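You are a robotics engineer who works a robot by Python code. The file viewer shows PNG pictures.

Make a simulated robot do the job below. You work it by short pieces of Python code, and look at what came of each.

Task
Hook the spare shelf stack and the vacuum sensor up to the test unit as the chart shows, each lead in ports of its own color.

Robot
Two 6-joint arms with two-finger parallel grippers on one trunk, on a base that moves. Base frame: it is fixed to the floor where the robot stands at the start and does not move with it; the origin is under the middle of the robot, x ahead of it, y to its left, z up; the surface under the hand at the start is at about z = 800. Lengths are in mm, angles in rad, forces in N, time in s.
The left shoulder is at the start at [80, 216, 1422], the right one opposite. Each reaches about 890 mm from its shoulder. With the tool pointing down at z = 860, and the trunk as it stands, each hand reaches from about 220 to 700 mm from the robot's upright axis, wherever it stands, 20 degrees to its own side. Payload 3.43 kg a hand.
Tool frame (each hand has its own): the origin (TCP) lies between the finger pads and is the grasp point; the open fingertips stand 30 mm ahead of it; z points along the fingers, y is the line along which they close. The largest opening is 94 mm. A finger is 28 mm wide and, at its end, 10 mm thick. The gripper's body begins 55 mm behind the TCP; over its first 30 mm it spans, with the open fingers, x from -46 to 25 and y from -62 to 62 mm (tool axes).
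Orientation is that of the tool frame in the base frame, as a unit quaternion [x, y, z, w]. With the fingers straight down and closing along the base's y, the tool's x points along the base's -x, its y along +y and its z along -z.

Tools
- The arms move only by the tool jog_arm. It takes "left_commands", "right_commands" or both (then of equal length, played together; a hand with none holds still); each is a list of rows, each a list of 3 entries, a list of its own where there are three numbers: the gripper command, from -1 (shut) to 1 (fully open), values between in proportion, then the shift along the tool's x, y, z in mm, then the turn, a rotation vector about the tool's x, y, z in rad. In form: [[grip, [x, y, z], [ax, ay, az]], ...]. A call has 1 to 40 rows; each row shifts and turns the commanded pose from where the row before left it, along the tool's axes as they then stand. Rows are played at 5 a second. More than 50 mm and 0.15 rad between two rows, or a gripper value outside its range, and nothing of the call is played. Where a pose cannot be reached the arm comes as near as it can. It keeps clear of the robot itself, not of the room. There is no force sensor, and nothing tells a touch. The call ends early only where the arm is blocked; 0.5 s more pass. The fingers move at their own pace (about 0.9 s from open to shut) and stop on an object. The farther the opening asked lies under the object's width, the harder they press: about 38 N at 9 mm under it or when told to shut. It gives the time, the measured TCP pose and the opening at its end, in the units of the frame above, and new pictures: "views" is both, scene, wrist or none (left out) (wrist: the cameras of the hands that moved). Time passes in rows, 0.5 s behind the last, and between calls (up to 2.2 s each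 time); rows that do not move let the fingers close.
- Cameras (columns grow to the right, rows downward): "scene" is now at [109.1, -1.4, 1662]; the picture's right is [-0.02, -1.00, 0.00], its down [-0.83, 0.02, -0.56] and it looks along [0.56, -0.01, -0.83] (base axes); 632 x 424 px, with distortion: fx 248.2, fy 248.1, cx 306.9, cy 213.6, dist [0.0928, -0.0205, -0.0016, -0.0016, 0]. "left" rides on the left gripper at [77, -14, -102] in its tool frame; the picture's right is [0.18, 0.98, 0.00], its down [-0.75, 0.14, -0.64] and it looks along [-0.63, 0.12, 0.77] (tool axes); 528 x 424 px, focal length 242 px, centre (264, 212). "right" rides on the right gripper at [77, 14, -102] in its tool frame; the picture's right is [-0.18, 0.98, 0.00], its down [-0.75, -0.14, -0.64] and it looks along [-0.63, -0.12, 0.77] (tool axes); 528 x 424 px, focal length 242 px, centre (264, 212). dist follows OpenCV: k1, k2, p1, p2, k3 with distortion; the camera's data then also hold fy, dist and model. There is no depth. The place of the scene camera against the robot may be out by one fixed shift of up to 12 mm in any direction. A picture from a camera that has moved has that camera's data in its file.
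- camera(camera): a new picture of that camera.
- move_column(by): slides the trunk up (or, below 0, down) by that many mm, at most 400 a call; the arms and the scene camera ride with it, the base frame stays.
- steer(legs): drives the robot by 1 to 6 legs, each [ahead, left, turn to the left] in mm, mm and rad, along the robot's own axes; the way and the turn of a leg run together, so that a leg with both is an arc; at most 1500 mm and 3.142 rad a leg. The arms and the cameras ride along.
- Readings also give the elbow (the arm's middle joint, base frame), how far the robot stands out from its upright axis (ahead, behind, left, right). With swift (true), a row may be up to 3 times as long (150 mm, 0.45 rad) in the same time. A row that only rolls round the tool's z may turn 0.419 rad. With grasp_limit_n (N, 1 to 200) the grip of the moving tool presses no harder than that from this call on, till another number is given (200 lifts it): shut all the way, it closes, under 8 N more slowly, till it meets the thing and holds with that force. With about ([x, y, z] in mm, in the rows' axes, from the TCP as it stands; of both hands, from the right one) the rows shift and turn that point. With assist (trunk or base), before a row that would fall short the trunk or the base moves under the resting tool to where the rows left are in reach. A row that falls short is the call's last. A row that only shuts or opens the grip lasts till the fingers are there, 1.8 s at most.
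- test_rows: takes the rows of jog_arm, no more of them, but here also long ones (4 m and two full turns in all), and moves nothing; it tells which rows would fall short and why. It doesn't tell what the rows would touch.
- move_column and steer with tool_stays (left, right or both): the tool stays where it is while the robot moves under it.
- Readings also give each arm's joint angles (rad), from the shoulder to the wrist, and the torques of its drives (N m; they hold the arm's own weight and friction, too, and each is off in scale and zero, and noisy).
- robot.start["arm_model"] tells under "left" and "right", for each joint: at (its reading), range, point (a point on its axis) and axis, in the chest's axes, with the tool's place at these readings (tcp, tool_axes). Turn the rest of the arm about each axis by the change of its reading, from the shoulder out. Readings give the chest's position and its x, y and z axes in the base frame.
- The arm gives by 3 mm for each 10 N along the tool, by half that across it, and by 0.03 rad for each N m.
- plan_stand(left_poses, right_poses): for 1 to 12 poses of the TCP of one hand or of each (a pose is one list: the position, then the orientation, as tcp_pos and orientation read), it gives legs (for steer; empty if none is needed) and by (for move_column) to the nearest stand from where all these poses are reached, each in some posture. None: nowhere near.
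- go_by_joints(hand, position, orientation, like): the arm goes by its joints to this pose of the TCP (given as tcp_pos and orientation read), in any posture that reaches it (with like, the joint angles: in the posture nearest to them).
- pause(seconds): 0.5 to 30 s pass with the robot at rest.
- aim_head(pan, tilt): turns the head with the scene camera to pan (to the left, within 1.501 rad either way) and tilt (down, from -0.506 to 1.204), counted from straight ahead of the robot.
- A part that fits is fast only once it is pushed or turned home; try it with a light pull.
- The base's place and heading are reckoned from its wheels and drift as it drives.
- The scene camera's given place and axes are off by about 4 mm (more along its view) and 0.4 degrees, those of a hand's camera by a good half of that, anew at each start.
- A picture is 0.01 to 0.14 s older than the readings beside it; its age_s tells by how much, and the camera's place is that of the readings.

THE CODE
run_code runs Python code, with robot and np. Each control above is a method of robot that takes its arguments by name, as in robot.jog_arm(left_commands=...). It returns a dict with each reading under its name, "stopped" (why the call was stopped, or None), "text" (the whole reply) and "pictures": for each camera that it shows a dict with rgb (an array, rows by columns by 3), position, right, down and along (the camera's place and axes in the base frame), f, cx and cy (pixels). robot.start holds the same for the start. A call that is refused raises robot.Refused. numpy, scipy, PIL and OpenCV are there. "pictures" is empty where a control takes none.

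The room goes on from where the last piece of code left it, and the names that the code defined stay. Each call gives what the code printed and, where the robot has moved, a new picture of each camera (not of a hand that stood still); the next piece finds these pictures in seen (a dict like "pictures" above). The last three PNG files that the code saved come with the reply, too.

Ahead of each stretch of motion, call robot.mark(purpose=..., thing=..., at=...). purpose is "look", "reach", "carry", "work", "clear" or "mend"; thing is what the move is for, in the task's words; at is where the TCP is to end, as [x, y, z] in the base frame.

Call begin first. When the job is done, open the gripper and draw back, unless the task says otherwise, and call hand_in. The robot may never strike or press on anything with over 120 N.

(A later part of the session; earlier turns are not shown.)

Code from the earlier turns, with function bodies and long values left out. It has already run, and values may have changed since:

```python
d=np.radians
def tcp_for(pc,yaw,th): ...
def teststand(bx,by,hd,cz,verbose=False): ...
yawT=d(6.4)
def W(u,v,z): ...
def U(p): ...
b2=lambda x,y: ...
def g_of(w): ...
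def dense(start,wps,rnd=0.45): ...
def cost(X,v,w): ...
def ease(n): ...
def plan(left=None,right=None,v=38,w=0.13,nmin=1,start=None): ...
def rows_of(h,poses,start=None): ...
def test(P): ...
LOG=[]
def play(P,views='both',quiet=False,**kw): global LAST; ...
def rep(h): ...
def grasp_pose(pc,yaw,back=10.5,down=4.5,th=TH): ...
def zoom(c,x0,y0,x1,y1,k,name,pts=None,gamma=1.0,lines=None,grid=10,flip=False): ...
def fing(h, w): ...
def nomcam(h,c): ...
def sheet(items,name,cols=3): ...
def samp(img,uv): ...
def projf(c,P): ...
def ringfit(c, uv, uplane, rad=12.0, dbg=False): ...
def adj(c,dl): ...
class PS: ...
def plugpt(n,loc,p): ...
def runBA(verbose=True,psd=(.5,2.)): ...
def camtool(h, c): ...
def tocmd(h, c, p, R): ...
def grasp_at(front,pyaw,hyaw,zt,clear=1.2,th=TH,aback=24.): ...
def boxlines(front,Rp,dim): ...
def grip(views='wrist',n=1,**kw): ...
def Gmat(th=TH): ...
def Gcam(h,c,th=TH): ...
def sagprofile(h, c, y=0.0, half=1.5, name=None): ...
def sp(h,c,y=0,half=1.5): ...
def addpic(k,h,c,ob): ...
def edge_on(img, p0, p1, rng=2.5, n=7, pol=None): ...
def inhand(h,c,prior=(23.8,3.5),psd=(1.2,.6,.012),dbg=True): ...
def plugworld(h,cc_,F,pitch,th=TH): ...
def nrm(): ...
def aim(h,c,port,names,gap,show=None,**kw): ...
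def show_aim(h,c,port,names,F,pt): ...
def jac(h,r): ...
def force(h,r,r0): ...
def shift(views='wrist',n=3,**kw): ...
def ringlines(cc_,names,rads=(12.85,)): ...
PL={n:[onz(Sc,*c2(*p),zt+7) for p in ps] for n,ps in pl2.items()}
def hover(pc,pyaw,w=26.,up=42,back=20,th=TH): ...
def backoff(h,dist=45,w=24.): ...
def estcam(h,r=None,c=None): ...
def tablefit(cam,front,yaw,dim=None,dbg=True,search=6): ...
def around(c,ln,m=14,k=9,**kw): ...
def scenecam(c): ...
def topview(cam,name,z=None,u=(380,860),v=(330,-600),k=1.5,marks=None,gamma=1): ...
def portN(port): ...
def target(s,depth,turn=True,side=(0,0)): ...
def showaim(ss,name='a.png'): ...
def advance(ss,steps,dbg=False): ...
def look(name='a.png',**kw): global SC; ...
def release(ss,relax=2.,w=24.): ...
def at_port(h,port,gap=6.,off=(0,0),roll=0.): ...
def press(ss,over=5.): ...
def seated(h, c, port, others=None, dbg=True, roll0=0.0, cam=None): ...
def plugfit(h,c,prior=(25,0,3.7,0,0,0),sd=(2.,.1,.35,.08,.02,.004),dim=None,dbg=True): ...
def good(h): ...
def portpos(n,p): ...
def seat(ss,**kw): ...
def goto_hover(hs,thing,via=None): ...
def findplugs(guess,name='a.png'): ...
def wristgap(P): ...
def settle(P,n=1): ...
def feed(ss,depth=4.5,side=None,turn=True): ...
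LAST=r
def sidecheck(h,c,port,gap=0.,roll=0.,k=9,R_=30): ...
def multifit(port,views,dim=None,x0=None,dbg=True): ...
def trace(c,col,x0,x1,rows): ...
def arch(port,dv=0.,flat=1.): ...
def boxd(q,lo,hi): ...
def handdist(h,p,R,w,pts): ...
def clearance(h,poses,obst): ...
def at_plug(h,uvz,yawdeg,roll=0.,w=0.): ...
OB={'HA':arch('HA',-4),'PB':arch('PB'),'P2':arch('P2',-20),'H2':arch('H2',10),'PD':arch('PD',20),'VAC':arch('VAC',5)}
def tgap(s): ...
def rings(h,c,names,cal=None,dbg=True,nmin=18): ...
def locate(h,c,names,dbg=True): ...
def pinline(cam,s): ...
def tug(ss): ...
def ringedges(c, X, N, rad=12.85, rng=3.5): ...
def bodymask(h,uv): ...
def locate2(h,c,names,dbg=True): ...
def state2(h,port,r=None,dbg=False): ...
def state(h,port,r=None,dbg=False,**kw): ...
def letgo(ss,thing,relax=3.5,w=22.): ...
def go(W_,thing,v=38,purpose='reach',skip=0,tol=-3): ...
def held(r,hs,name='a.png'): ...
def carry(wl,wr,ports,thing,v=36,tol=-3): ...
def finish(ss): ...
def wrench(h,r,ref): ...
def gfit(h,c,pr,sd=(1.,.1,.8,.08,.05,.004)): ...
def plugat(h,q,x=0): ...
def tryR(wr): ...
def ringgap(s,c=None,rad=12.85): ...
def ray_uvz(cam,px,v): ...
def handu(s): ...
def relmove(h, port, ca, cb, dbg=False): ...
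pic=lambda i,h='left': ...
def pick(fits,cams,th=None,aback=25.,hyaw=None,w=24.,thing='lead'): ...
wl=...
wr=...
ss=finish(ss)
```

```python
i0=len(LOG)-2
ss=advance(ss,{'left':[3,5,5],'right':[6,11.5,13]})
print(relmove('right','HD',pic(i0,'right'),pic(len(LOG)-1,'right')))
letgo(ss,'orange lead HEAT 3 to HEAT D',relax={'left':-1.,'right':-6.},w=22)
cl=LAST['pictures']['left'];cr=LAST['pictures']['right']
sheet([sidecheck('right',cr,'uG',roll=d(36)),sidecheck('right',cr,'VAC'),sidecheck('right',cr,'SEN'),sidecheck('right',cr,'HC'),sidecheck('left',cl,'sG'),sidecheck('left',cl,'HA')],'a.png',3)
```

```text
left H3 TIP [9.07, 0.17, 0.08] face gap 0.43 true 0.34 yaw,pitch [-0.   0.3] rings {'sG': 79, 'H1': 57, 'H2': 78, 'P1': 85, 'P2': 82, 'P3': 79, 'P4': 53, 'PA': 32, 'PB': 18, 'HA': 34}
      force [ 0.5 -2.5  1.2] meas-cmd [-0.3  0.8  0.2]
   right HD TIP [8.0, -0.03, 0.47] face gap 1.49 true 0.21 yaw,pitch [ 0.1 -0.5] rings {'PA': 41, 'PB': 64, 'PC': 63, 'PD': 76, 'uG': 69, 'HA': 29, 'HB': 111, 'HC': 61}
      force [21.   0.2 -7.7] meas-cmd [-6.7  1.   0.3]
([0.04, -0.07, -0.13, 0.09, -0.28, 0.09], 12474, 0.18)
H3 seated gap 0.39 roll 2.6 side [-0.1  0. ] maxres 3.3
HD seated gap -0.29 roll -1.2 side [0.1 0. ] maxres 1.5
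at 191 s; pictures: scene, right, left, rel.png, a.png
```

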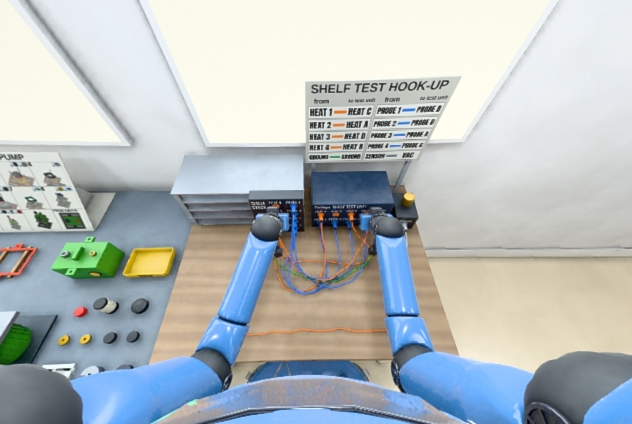

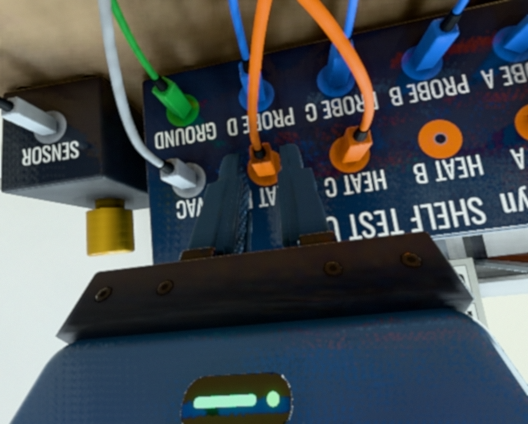

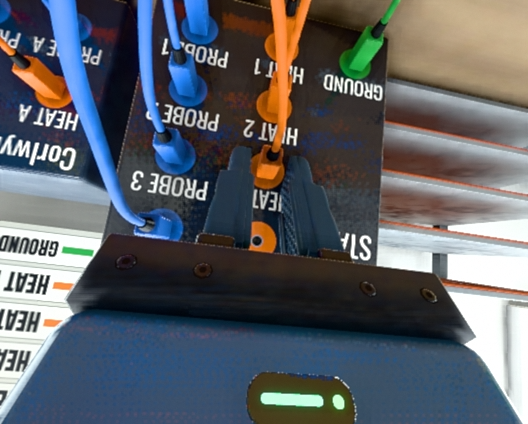

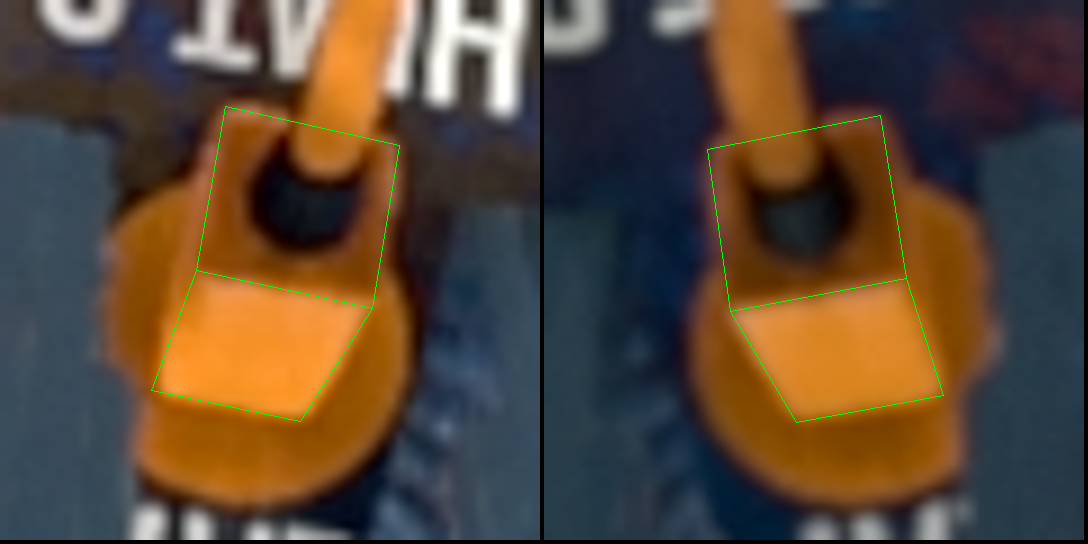

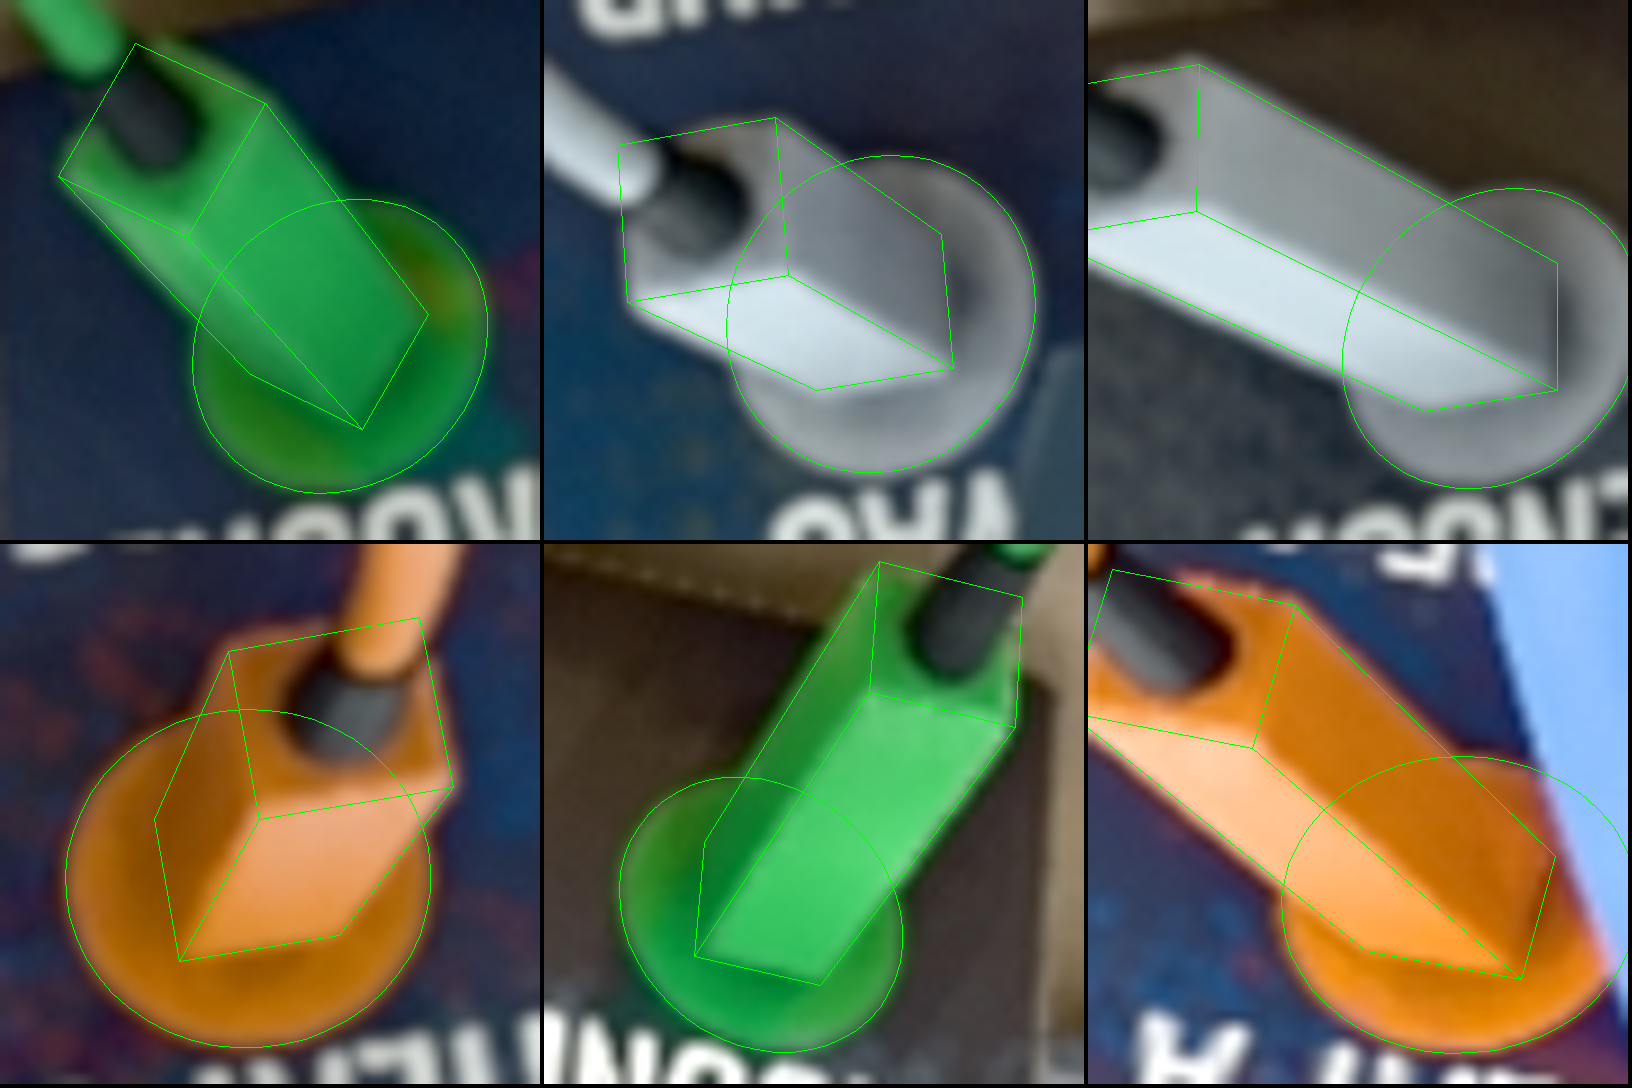

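```python
OB['H3']=arch('H3',-25,flat=.9);OB['HD']=arch('HD',40)
hl=hover(PL['o4'][0],yawT+d(89));hr=hover(PL['o4'][1],yawT+d(-88))
wl=[backoff('left',55,24.),at_plug('left',(665,45,975),18,0,26.),at_plug('left',(540,140,915),60,0,26.),hl]
wr=[backoff('right',55,24.),at_plug('right',(680,-365,945),-15,0,26.),at_plug('right',(555,-405,905),-58,0,26.),hr]
r=go(dict(left=wl,right=wr),'last orange lead')
fits,cams=findplugs({'left':(PL['o4'][0],yawT+d(89)),'right':(PL['o4'][1],yawT+d(-88))})
SC,_=scenecam(robot.camera(camera='scene')['pictures']['scene'])
sheet([(SC,240,185,430,310,7,dict(lines=[projf(SC,OB[n]) for n in('H3','HD','P4','HA')],grid=0))],'b.png',1)
```

```text
16 every row is in reach wrist gap 236
{'left': {'P4': (24, 'fin-1', 0), 'H3': (10, 'tip1', 0)}, 'right': {'HD': (10, 'tip1', 0)}}
106 left t 194.6 uvz [429.9 135.9 873.6] meas-cmd [ 0.6 -1.4 -1.7] mrad [1.  1.  1.6] w 25.8 tq [0.4, 0.61, -0.15, 5.34, -0.78, -0.32, 0.01] chest 1429.2
106 right t 194.6 uvz [ 440.7 -378.3  876.2] meas-cmd [0.1 0.1 0.9] mrad [-0.9  4.2  6.5] w 25.7 tq [0.38, 1.05, 0.06, 5.85, -0.6, -0.33, -0.1] chest 1429.2
plug front [430.1 191.1 806.3] yaw 91.1 res [-0.3 -0.7  0.6 -0.2  0.3 -0.5  0.3  0.3  0.3 -2.5 -0.   0.2  0.5 -0. ]
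plug front [ 442.2 -431.1  806.3] yaw -88.6 res [-0.1 -1.   2.8 -0.6 -0.1 -1.  -0.7  0.3 -0.7  1.3 -0.8  1.5  0.4 -1.5]
at 195 s; pictures: scene, right, left, a.png, b.png
```

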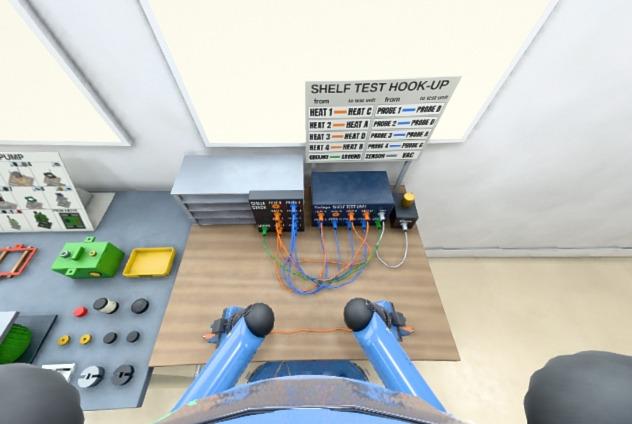

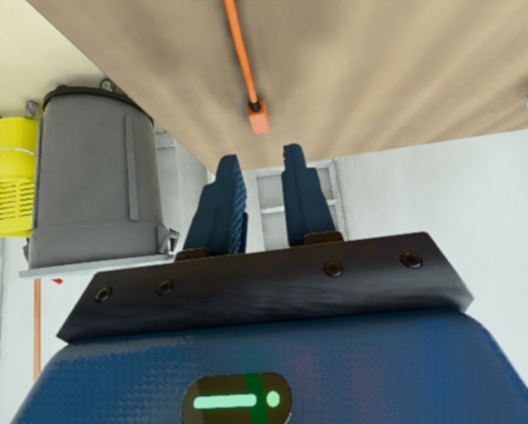

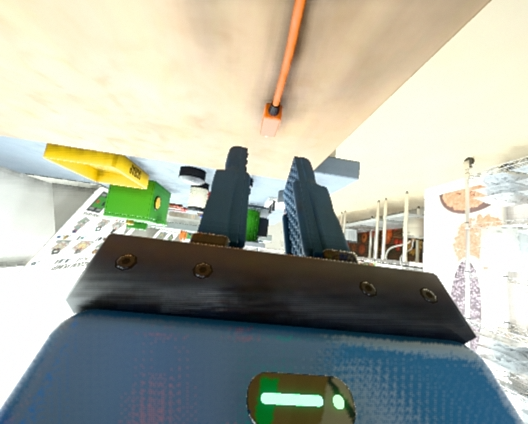

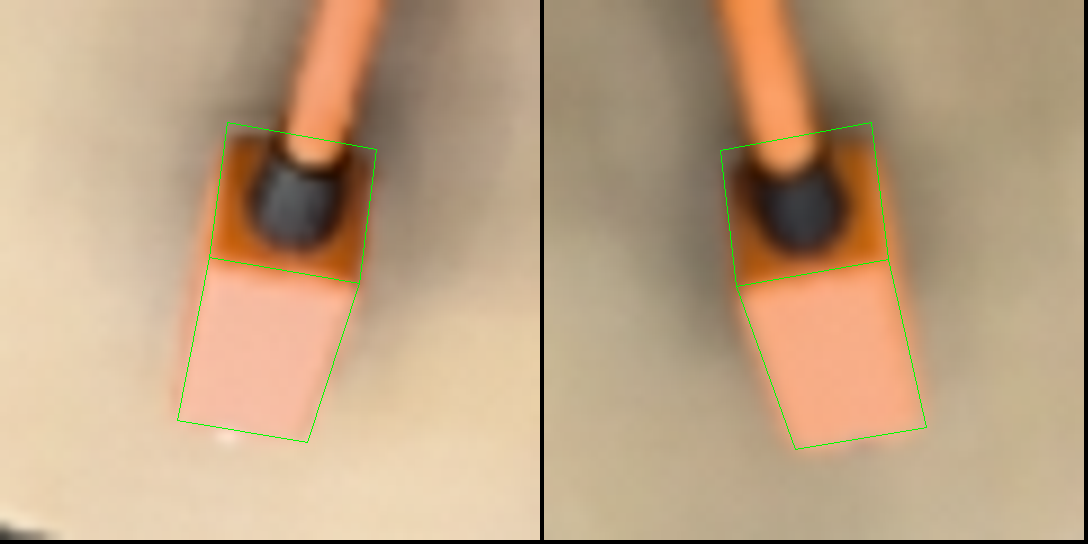

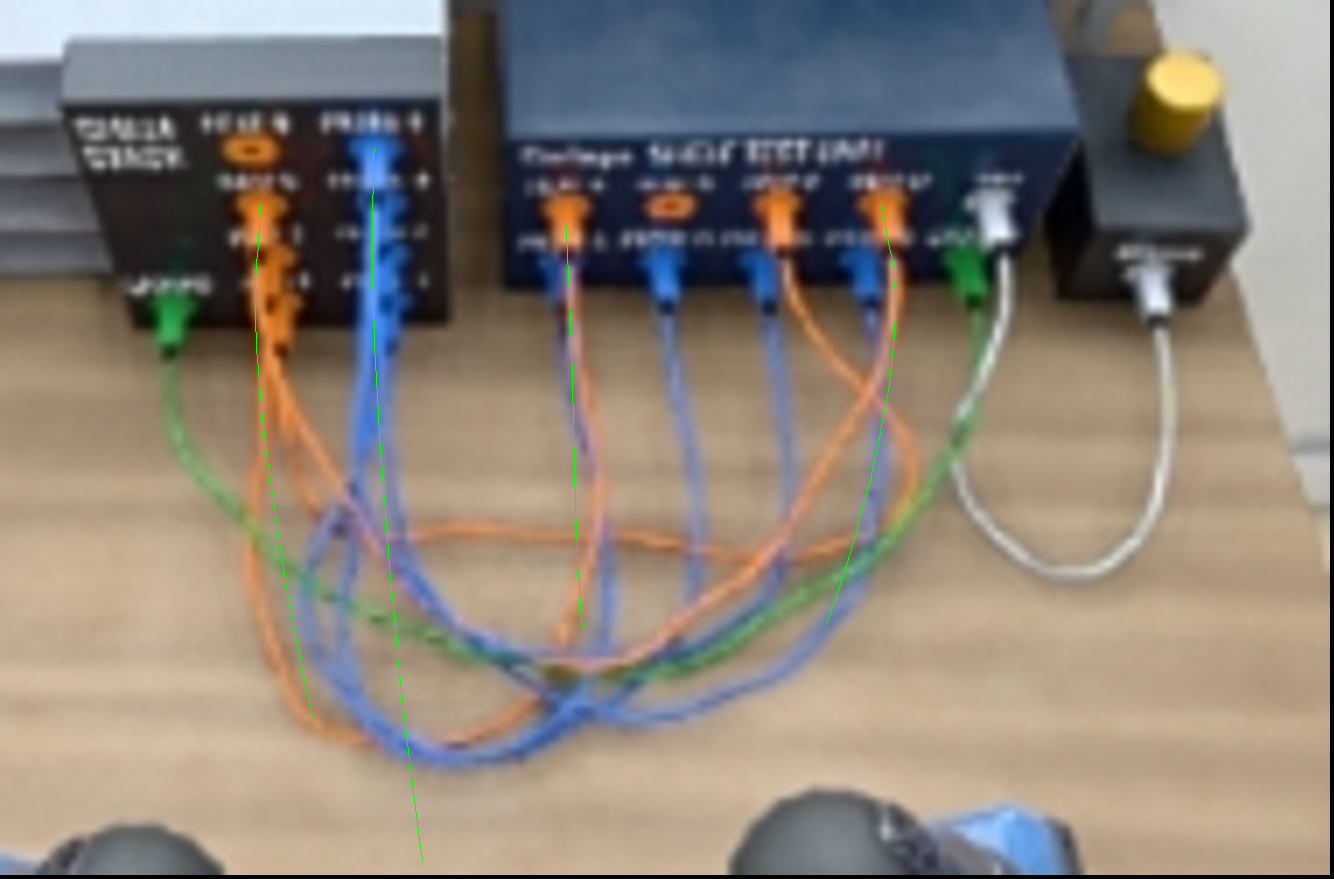

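```python
r=pick(fits,cams,aback=24.5,thing='last orange lead'); held(r,['left','right']); print(good('left'),good('right'))
```

```text
107 left t 196.8 uvz [429.6 157.4 834.6] meas-cmd [-0.1  0.4 -0.3] mrad [-0.6  5.4  3.7] w 10.9 tq [0.01, 1.13, -0.11, 4.85, -0.78, -0.15, 0.1] chest 1429.2
107 right t 196.8 uvz [ 441.7 -397.3  835.5] meas-cmd [0.8 0.2 1.3] mrad [-0.6  5.5 -1.7] w 10.5 tq [0.02, 0.86, 0.08, 5.53, -0.65, -0.42, -0.07] chest 1429.2
left in hand [24.22, -0.01, 3.5] roll,pitch,yaw [-0.2  0.1  0. ] maxres 1.1 grad [103, 98, 79, 47, 18]
right in hand [26.77, 0.04, 3.2] roll,pitch,yaw [-1.2  0.1 -0.1] maxres 1.0 grad [32, 41, 50, 33, 21]
True True
at 197 s; pictures: scene, right, left, a.png
```

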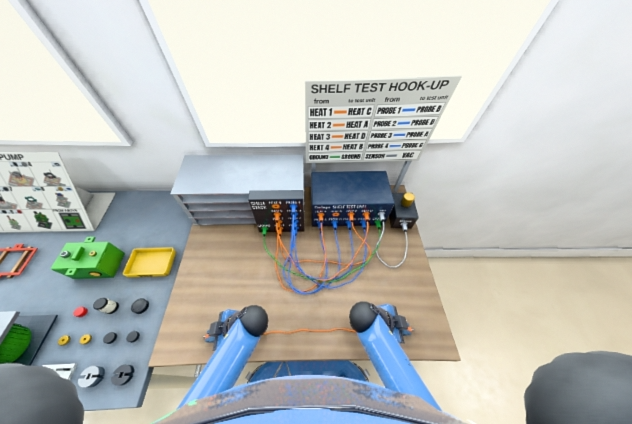

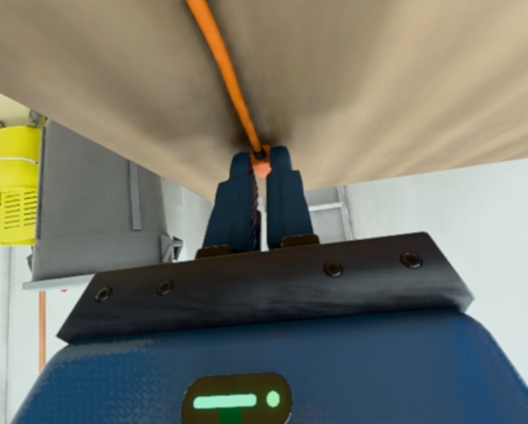

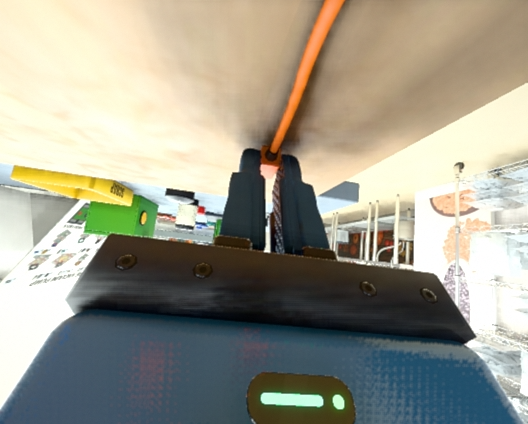

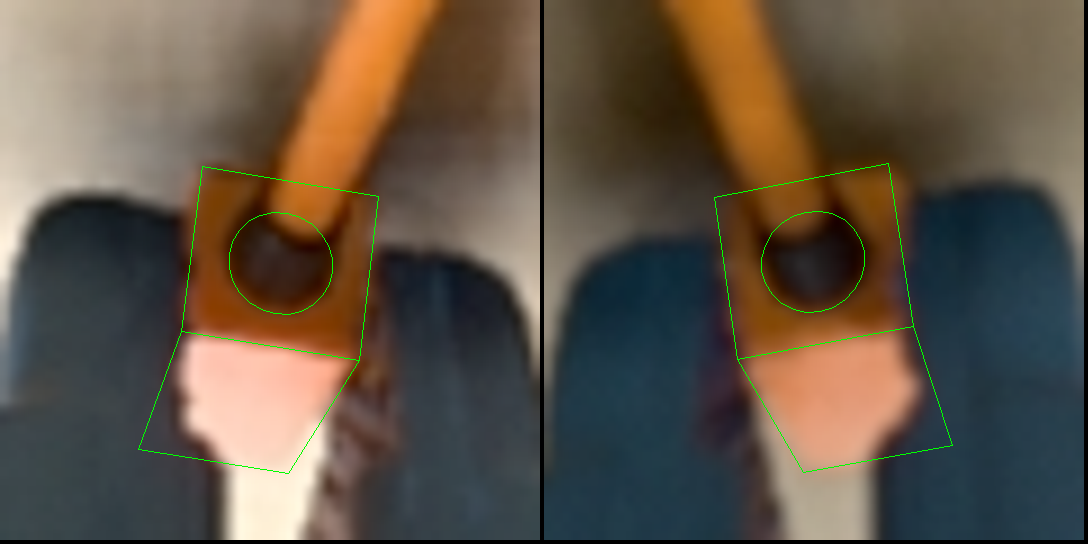

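```python
OB['HD2']=arch('HD',130,flat=1.05);OB['H32']=arch('H3',-130,flat=.85);OB['P42']=arch('P4',-90,flat=.75)
wl=[at_plug('left',(460,178,868),74),at_plug('left',(580,95,960),32),at_plug('left',(685,10,998),5),at_port('left','H4',36,(1,7)),at_port('left','H4')]
wr=[at_plug('right',(472,-415,868),-73),at_plug('right',(590,-325,925),-32),at_plug('right',(700,-240,925),-5),at_port('right','HB',38,(0,10)),at_port('right','HB')]
ss=carry(wl,wr,dict(left='H4',right='HB'),'orange lead HEAT 4 to HEAT B')
```

```text
17 every row is in reach wrist gap 217
{'left': {}, 'right': {}}
108 left t 200.5 uvz [ 743.2  -14.1 1007.2] meas-cmd [ 1.2  0.6 -0.9] mrad [1.6 1.2 9.8] w 10.9 tq [-0.06, 10.5, -0.06, 6.42, -0.36, 0.89, 0.08] chest 1429.2
108 right t 200.5 uvz [ 762.7 -225.9  920.9] meas-cmd [-0.5  0.8  0.3] mrad [ 2.5 -0.1 -0.6] w 10.5 tq [-0.25, 13.94, 0.07, 7.2, -0.25, 0.93, -0.02] chest 1429.2
   left H4 TIP [-5.57, 0.8, -0.97] face gap 15.07 true 18.35 yaw,pitch [ 0.5 -0.4] rings {'sG': 82, 'H1': 53, 'H2': 56, 'H3': 49, 'P1': 18, 'P2': 61, 'P3': 79, 'P4': 65, 'HA': 84, 'HB': 48}
   right HB TIP [-7.01, -0.1, 0.58] face gap 16.51 true 14.97 yaw,pitch [0.1 0.4] rings {'P1': 57, 'P2': 53, 'P3': 31, 'PA': 67, 'PB': 42, 'PC': 64, 'PD': 53, 'uG': 44, 'HA': 41, 'HC': 32, 'HD': 76}
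at 201 s; pictures: scene, right, left, b.png
```

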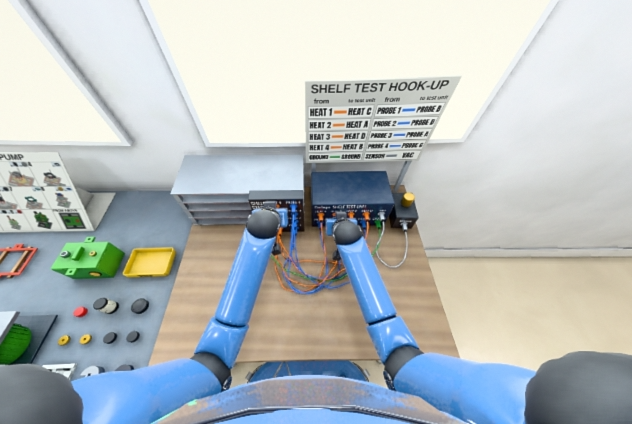

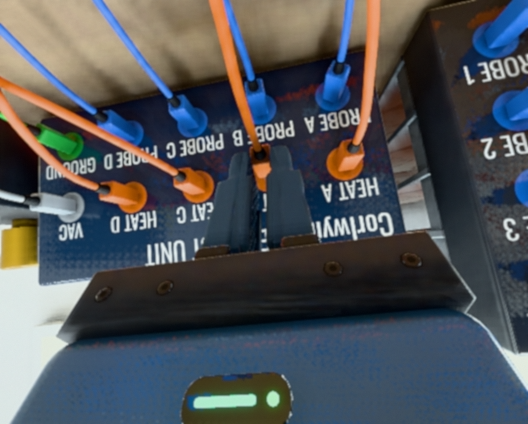

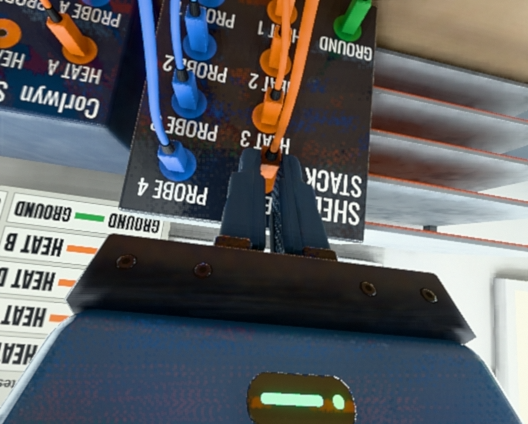

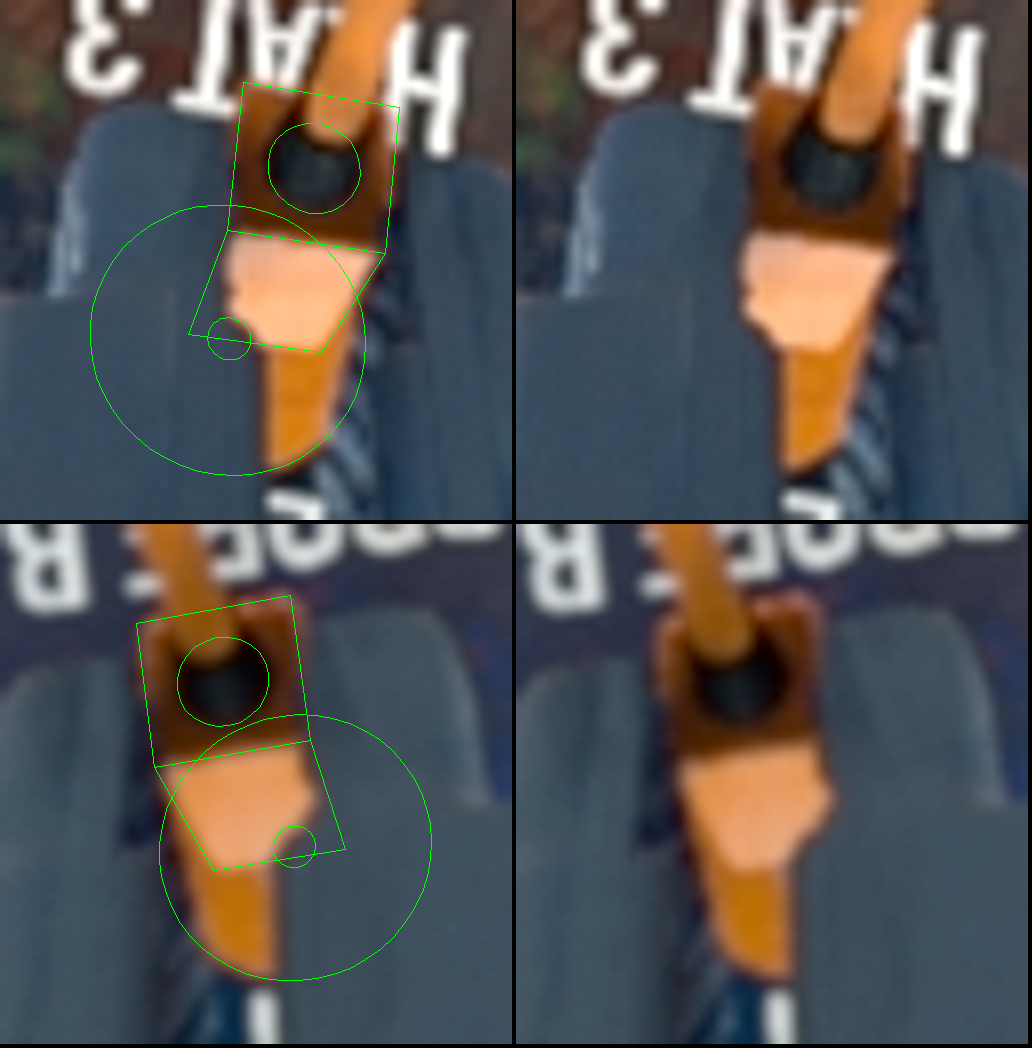

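```python
robot.mark(purpose='work',thing='orange lead HEAT 4 to HEAT B',at=target(ss[0],9.5)[0].round().tolist())
ss=feed(ss,depth=4)
if all(s['e'][0]>.8 and s['F'][0]<11 and np.abs(s['e'][1:]).max()<1.1 for s in ss):
    tot={s['h']:(s['gap']+tgap(s))/2-(4-s['e'][0])+(8 if s['h']=='left' else 6.5) for s in ss};f=np.array([.4,.72,.92,1.])
    ss=advance(ss,{h:list(f*t) for h,t in tot.items()})
else: print('check entry')
showaim(ss)
```

```text
left H4 TIP [1.25, 0.41, 0.64] face gap 8.25 true 6.79 yaw,pitch [-0.2 -0.2] rings {'sG': 68, 'H1': 23, 'H2': 50, 'H3': 51, 'P2': 70, 'P3': 74, 'P4': 63, 'HA': 84, 'HB': 54}
      force [ 4.1 -1.2  0.5]
   right HB TIP [0.96, 0.25, 0.55] face gap 8.54 true 6.89 yaw,pitch [0.5 0.2] rings {'P1': 30, 'P2': 57, 'PA': 70, 'PB': 43, 'PC': 65, 'PD': 45, 'uG': 39, 'HA': 50, 'HC': 37, 'HD': 82}
      force [ 5.9  0.9 -1.4]
   left H4 TIP [8.39, 0.33, 0.49] face gap 1.11 true 0.04 yaw,pitch [-0.1 -0.7] rings {'sG': 61, 'H2': 48, 'H3': 51, 'P2': 72, 'P3': 77, 'P4': 85, 'HA': 91, 'HB': 33}
      force [14.6 -3.2  0.3] meas-cmd [-7.4  1.   1. ]
   right HB TIP [7.81, 0.27, 0.53] face gap 1.69 true 0.1 yaw,pitch [ 0.3 -0.3] rings {'P1': 25, 'P2': 33, 'PA': 70, 'PB': 42, 'PC': 66, 'PD': 41, 'uG': 48, 'HA': 58, 'HC': 39, 'HD': 76}
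      force [17.6  3.8 -4.5] meas-cmd [-6.1  0.9  0.8]
at 203 s; pictures: scene, right, left, a.png
```

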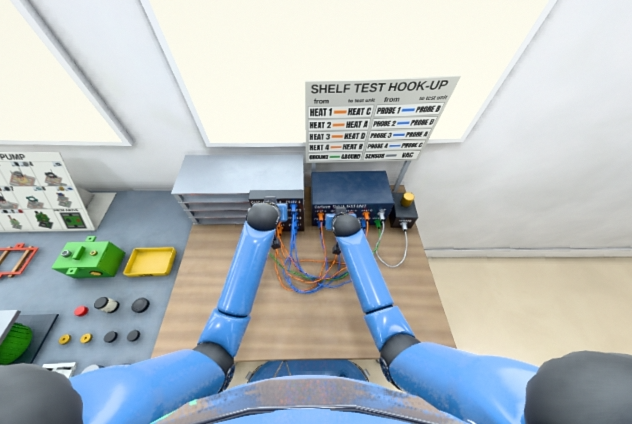

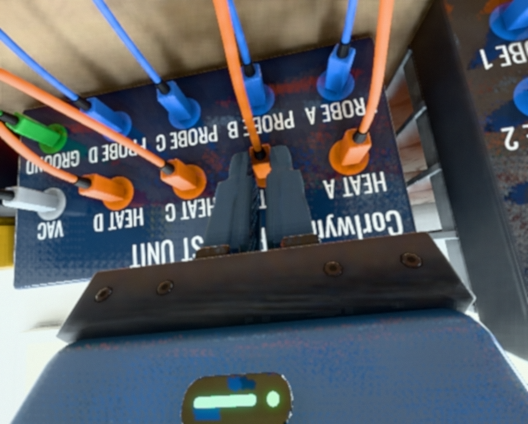

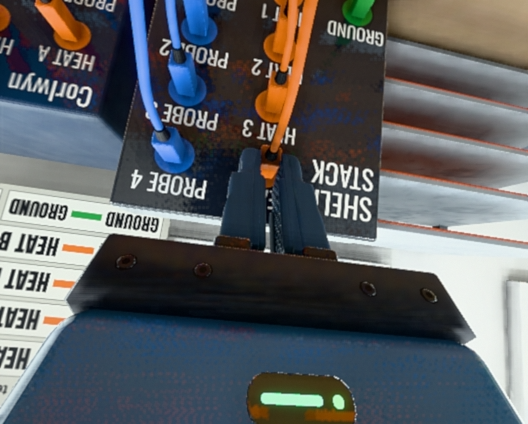

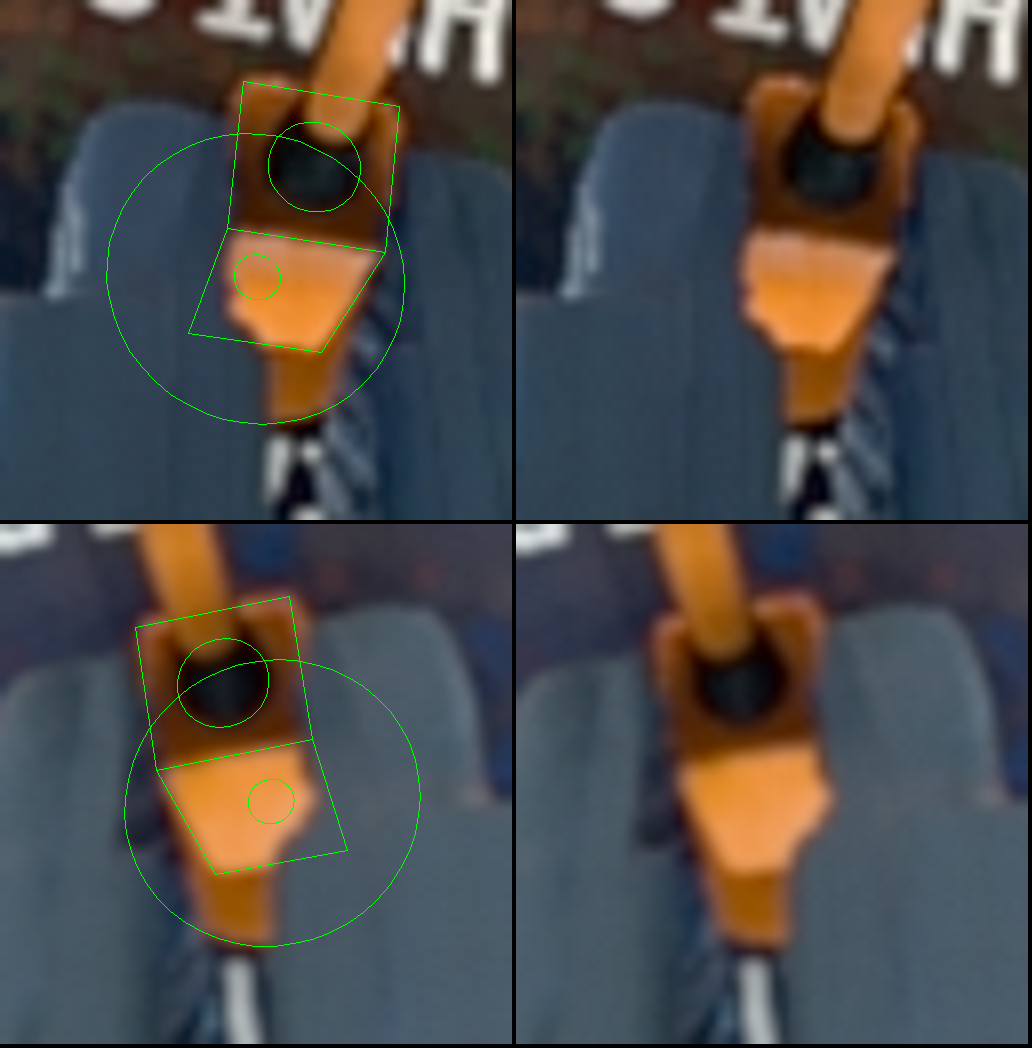

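```python
i0=len(LOG)-1;g1=[s['gap'] for s in ss]
ss=advance(ss,{'left':[-5,-9.3,-11.6],'right':[-4.8,-8.7,-10.8]})
mv=[relmove(s['h'],s['port'],pic(i0,s['h']),pic(len(LOG)-1,s['h'])) for s in ss];print(mv,[round(s['gap']-g,2) for s,g in zip(ss,g1)])
if all(m[0][0]>-.35 for m in mv):
    letgo(ss,'orange lead HEAT 4 to HEAT B',relax=3.8,w=22)
    cl=LAST['pictures']['left'];cr=LAST['pictures']['right']
    sheet([sidecheck('right',cr,n,roll=d(36) if n in('PA','uG') else 0,k=6) for n in('HA','HC','HD','VAC','PA','PB','PC','PD','uG')]+[sidecheck('left',cl,n,k=6) for n in('H3','H2','P4','P3','P2','HA')],'a.png',5)
```

```text
left H4 TIP [8.32, 0.31, 0.62] face gap 1.18 true -0.3 yaw,pitch [-0.1  0.2] rings {'sG': 62, 'H2': 49, 'H3': 51, 'P2': 72, 'P3': 79, 'P4': 82, 'HA': 85, 'HB': 28}
      force [-4.2 -3.   1.7] meas-cmd [ 5.5  1.7 -1.4]
   right HB TIP [7.79, 0.28, 0.67] face gap 1.71 true -0.33 yaw,pitch [0.3 0.6] rings {'P1': 33, 'P2': 33, 'PA': 66, 'PB': 42, 'PC': 69, 'PD': 46, 'uG': 33, 'HA': 56, 'HC': 43, 'HD': 89}
      force [-2.8  2.4 -1.2] meas-cmd [ 2.1  0.3 -1.1]
[([0.02, 0.03, -0.44, 0.14, -1.51, -0.07], 10787, 0.73), ([-0.05, 0.03, -0.5, 0.32, -1.44, -0.08], 10439, 0.63)] [np.float64(0.07), np.float64(0.02)]
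H4 seated gap 0.29 roll -0.2 side [0.1 0. ] maxres 1.4
HB seated gap 0.56 roll -5.3 side [0.1 0. ] maxres 2.2
at 205 s; pictures: scene, right, left, rel.png, a.png
```

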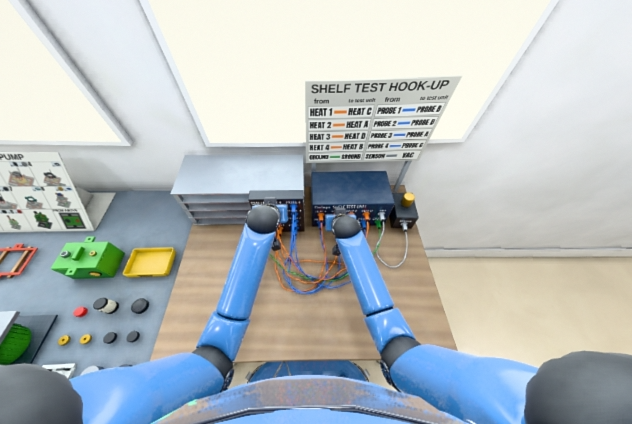

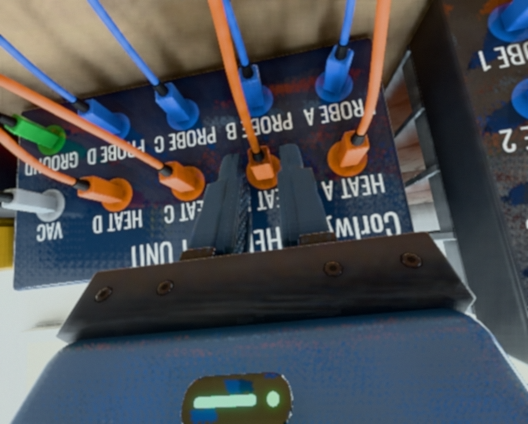

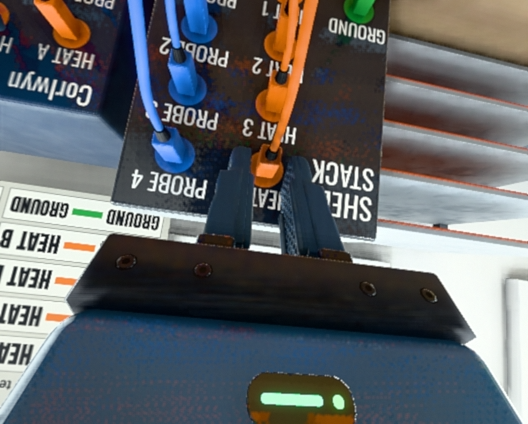

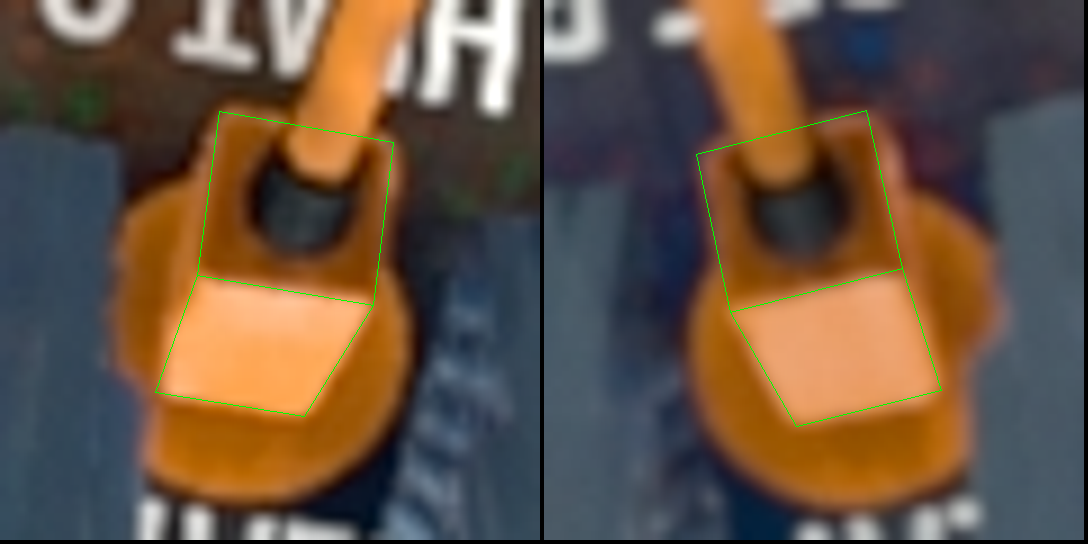

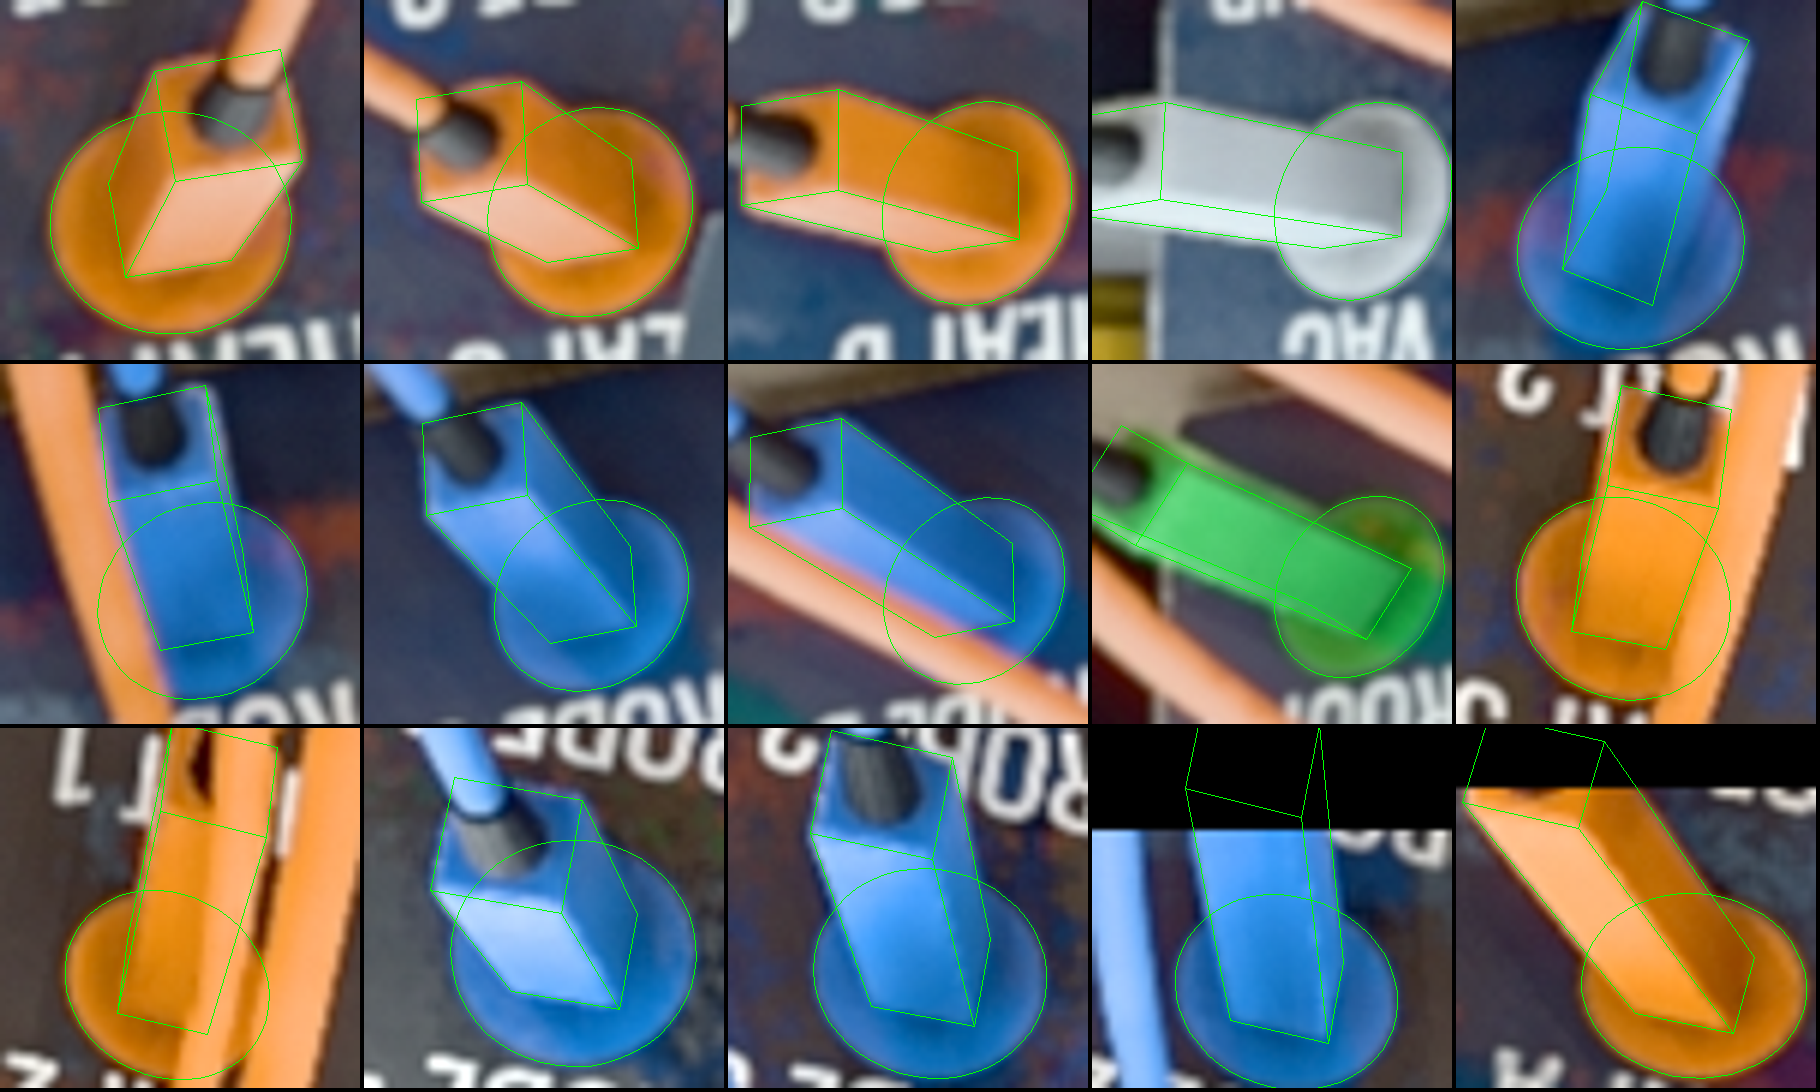

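```python
OB['H4']=arch('H4',-40,flat=.8);OB['HB']=arch('HB',20)
wl=[backoff('left',55,26.),at_plug('left',(650,115,1035),-8,0,70.)]
wr=[backoff('right',58,26.),at_plug('right',(665,-360,985),8,0,70.)]
r=go(dict(left=wl,right=wr),'orange lead HEAT 4 to HEAT B',purpose='clear')
SC,_=scenecam(robot.camera(camera='scene')['pictures']['scene'])
sheet([(SC,235,70,475,320,5,dict(grid=0))],'a.png',1)
cl=robot.camera(camera='left')['pictures']['left'];cr=robot.camera(camera='right')['pictures']['right']
sheet([(cl,0,0,400,250,2,dict(grid=0,flip=True)),(cr,100,0,528,250,2,dict(grid=0,flip=True))],'b.png',2)
```

```text
9 every row is in reach wrist gap 217
{'left': {'H4': (10, 'tip1', 0)}, 'right': {'HB': (10, 'tip1', 0)}}
113 left t 207.2 uvz [ 616.4  119.8 1061.2] meas-cmd [ 0.3  0.1 -1.6] mrad [-0.3 -6.1  4.5] w 72.6 tq [0.2, 4.4, -0.15, 5.6, 0.28, 0.95, 0.01] chest 1429.1
113 right t 207.2 uvz [ 629.2 -364.  1013.6] meas-cmd [0.7 1.1 0.5] mrad [3.6 0.9 7.8] w 72.4 tq [-0.22, 6.06, 0.07, 6.77, 0.19, 1.03, -0.04] chest 1429.1
at 207 s; pictures: scene, right, left, a.png, b.png
```

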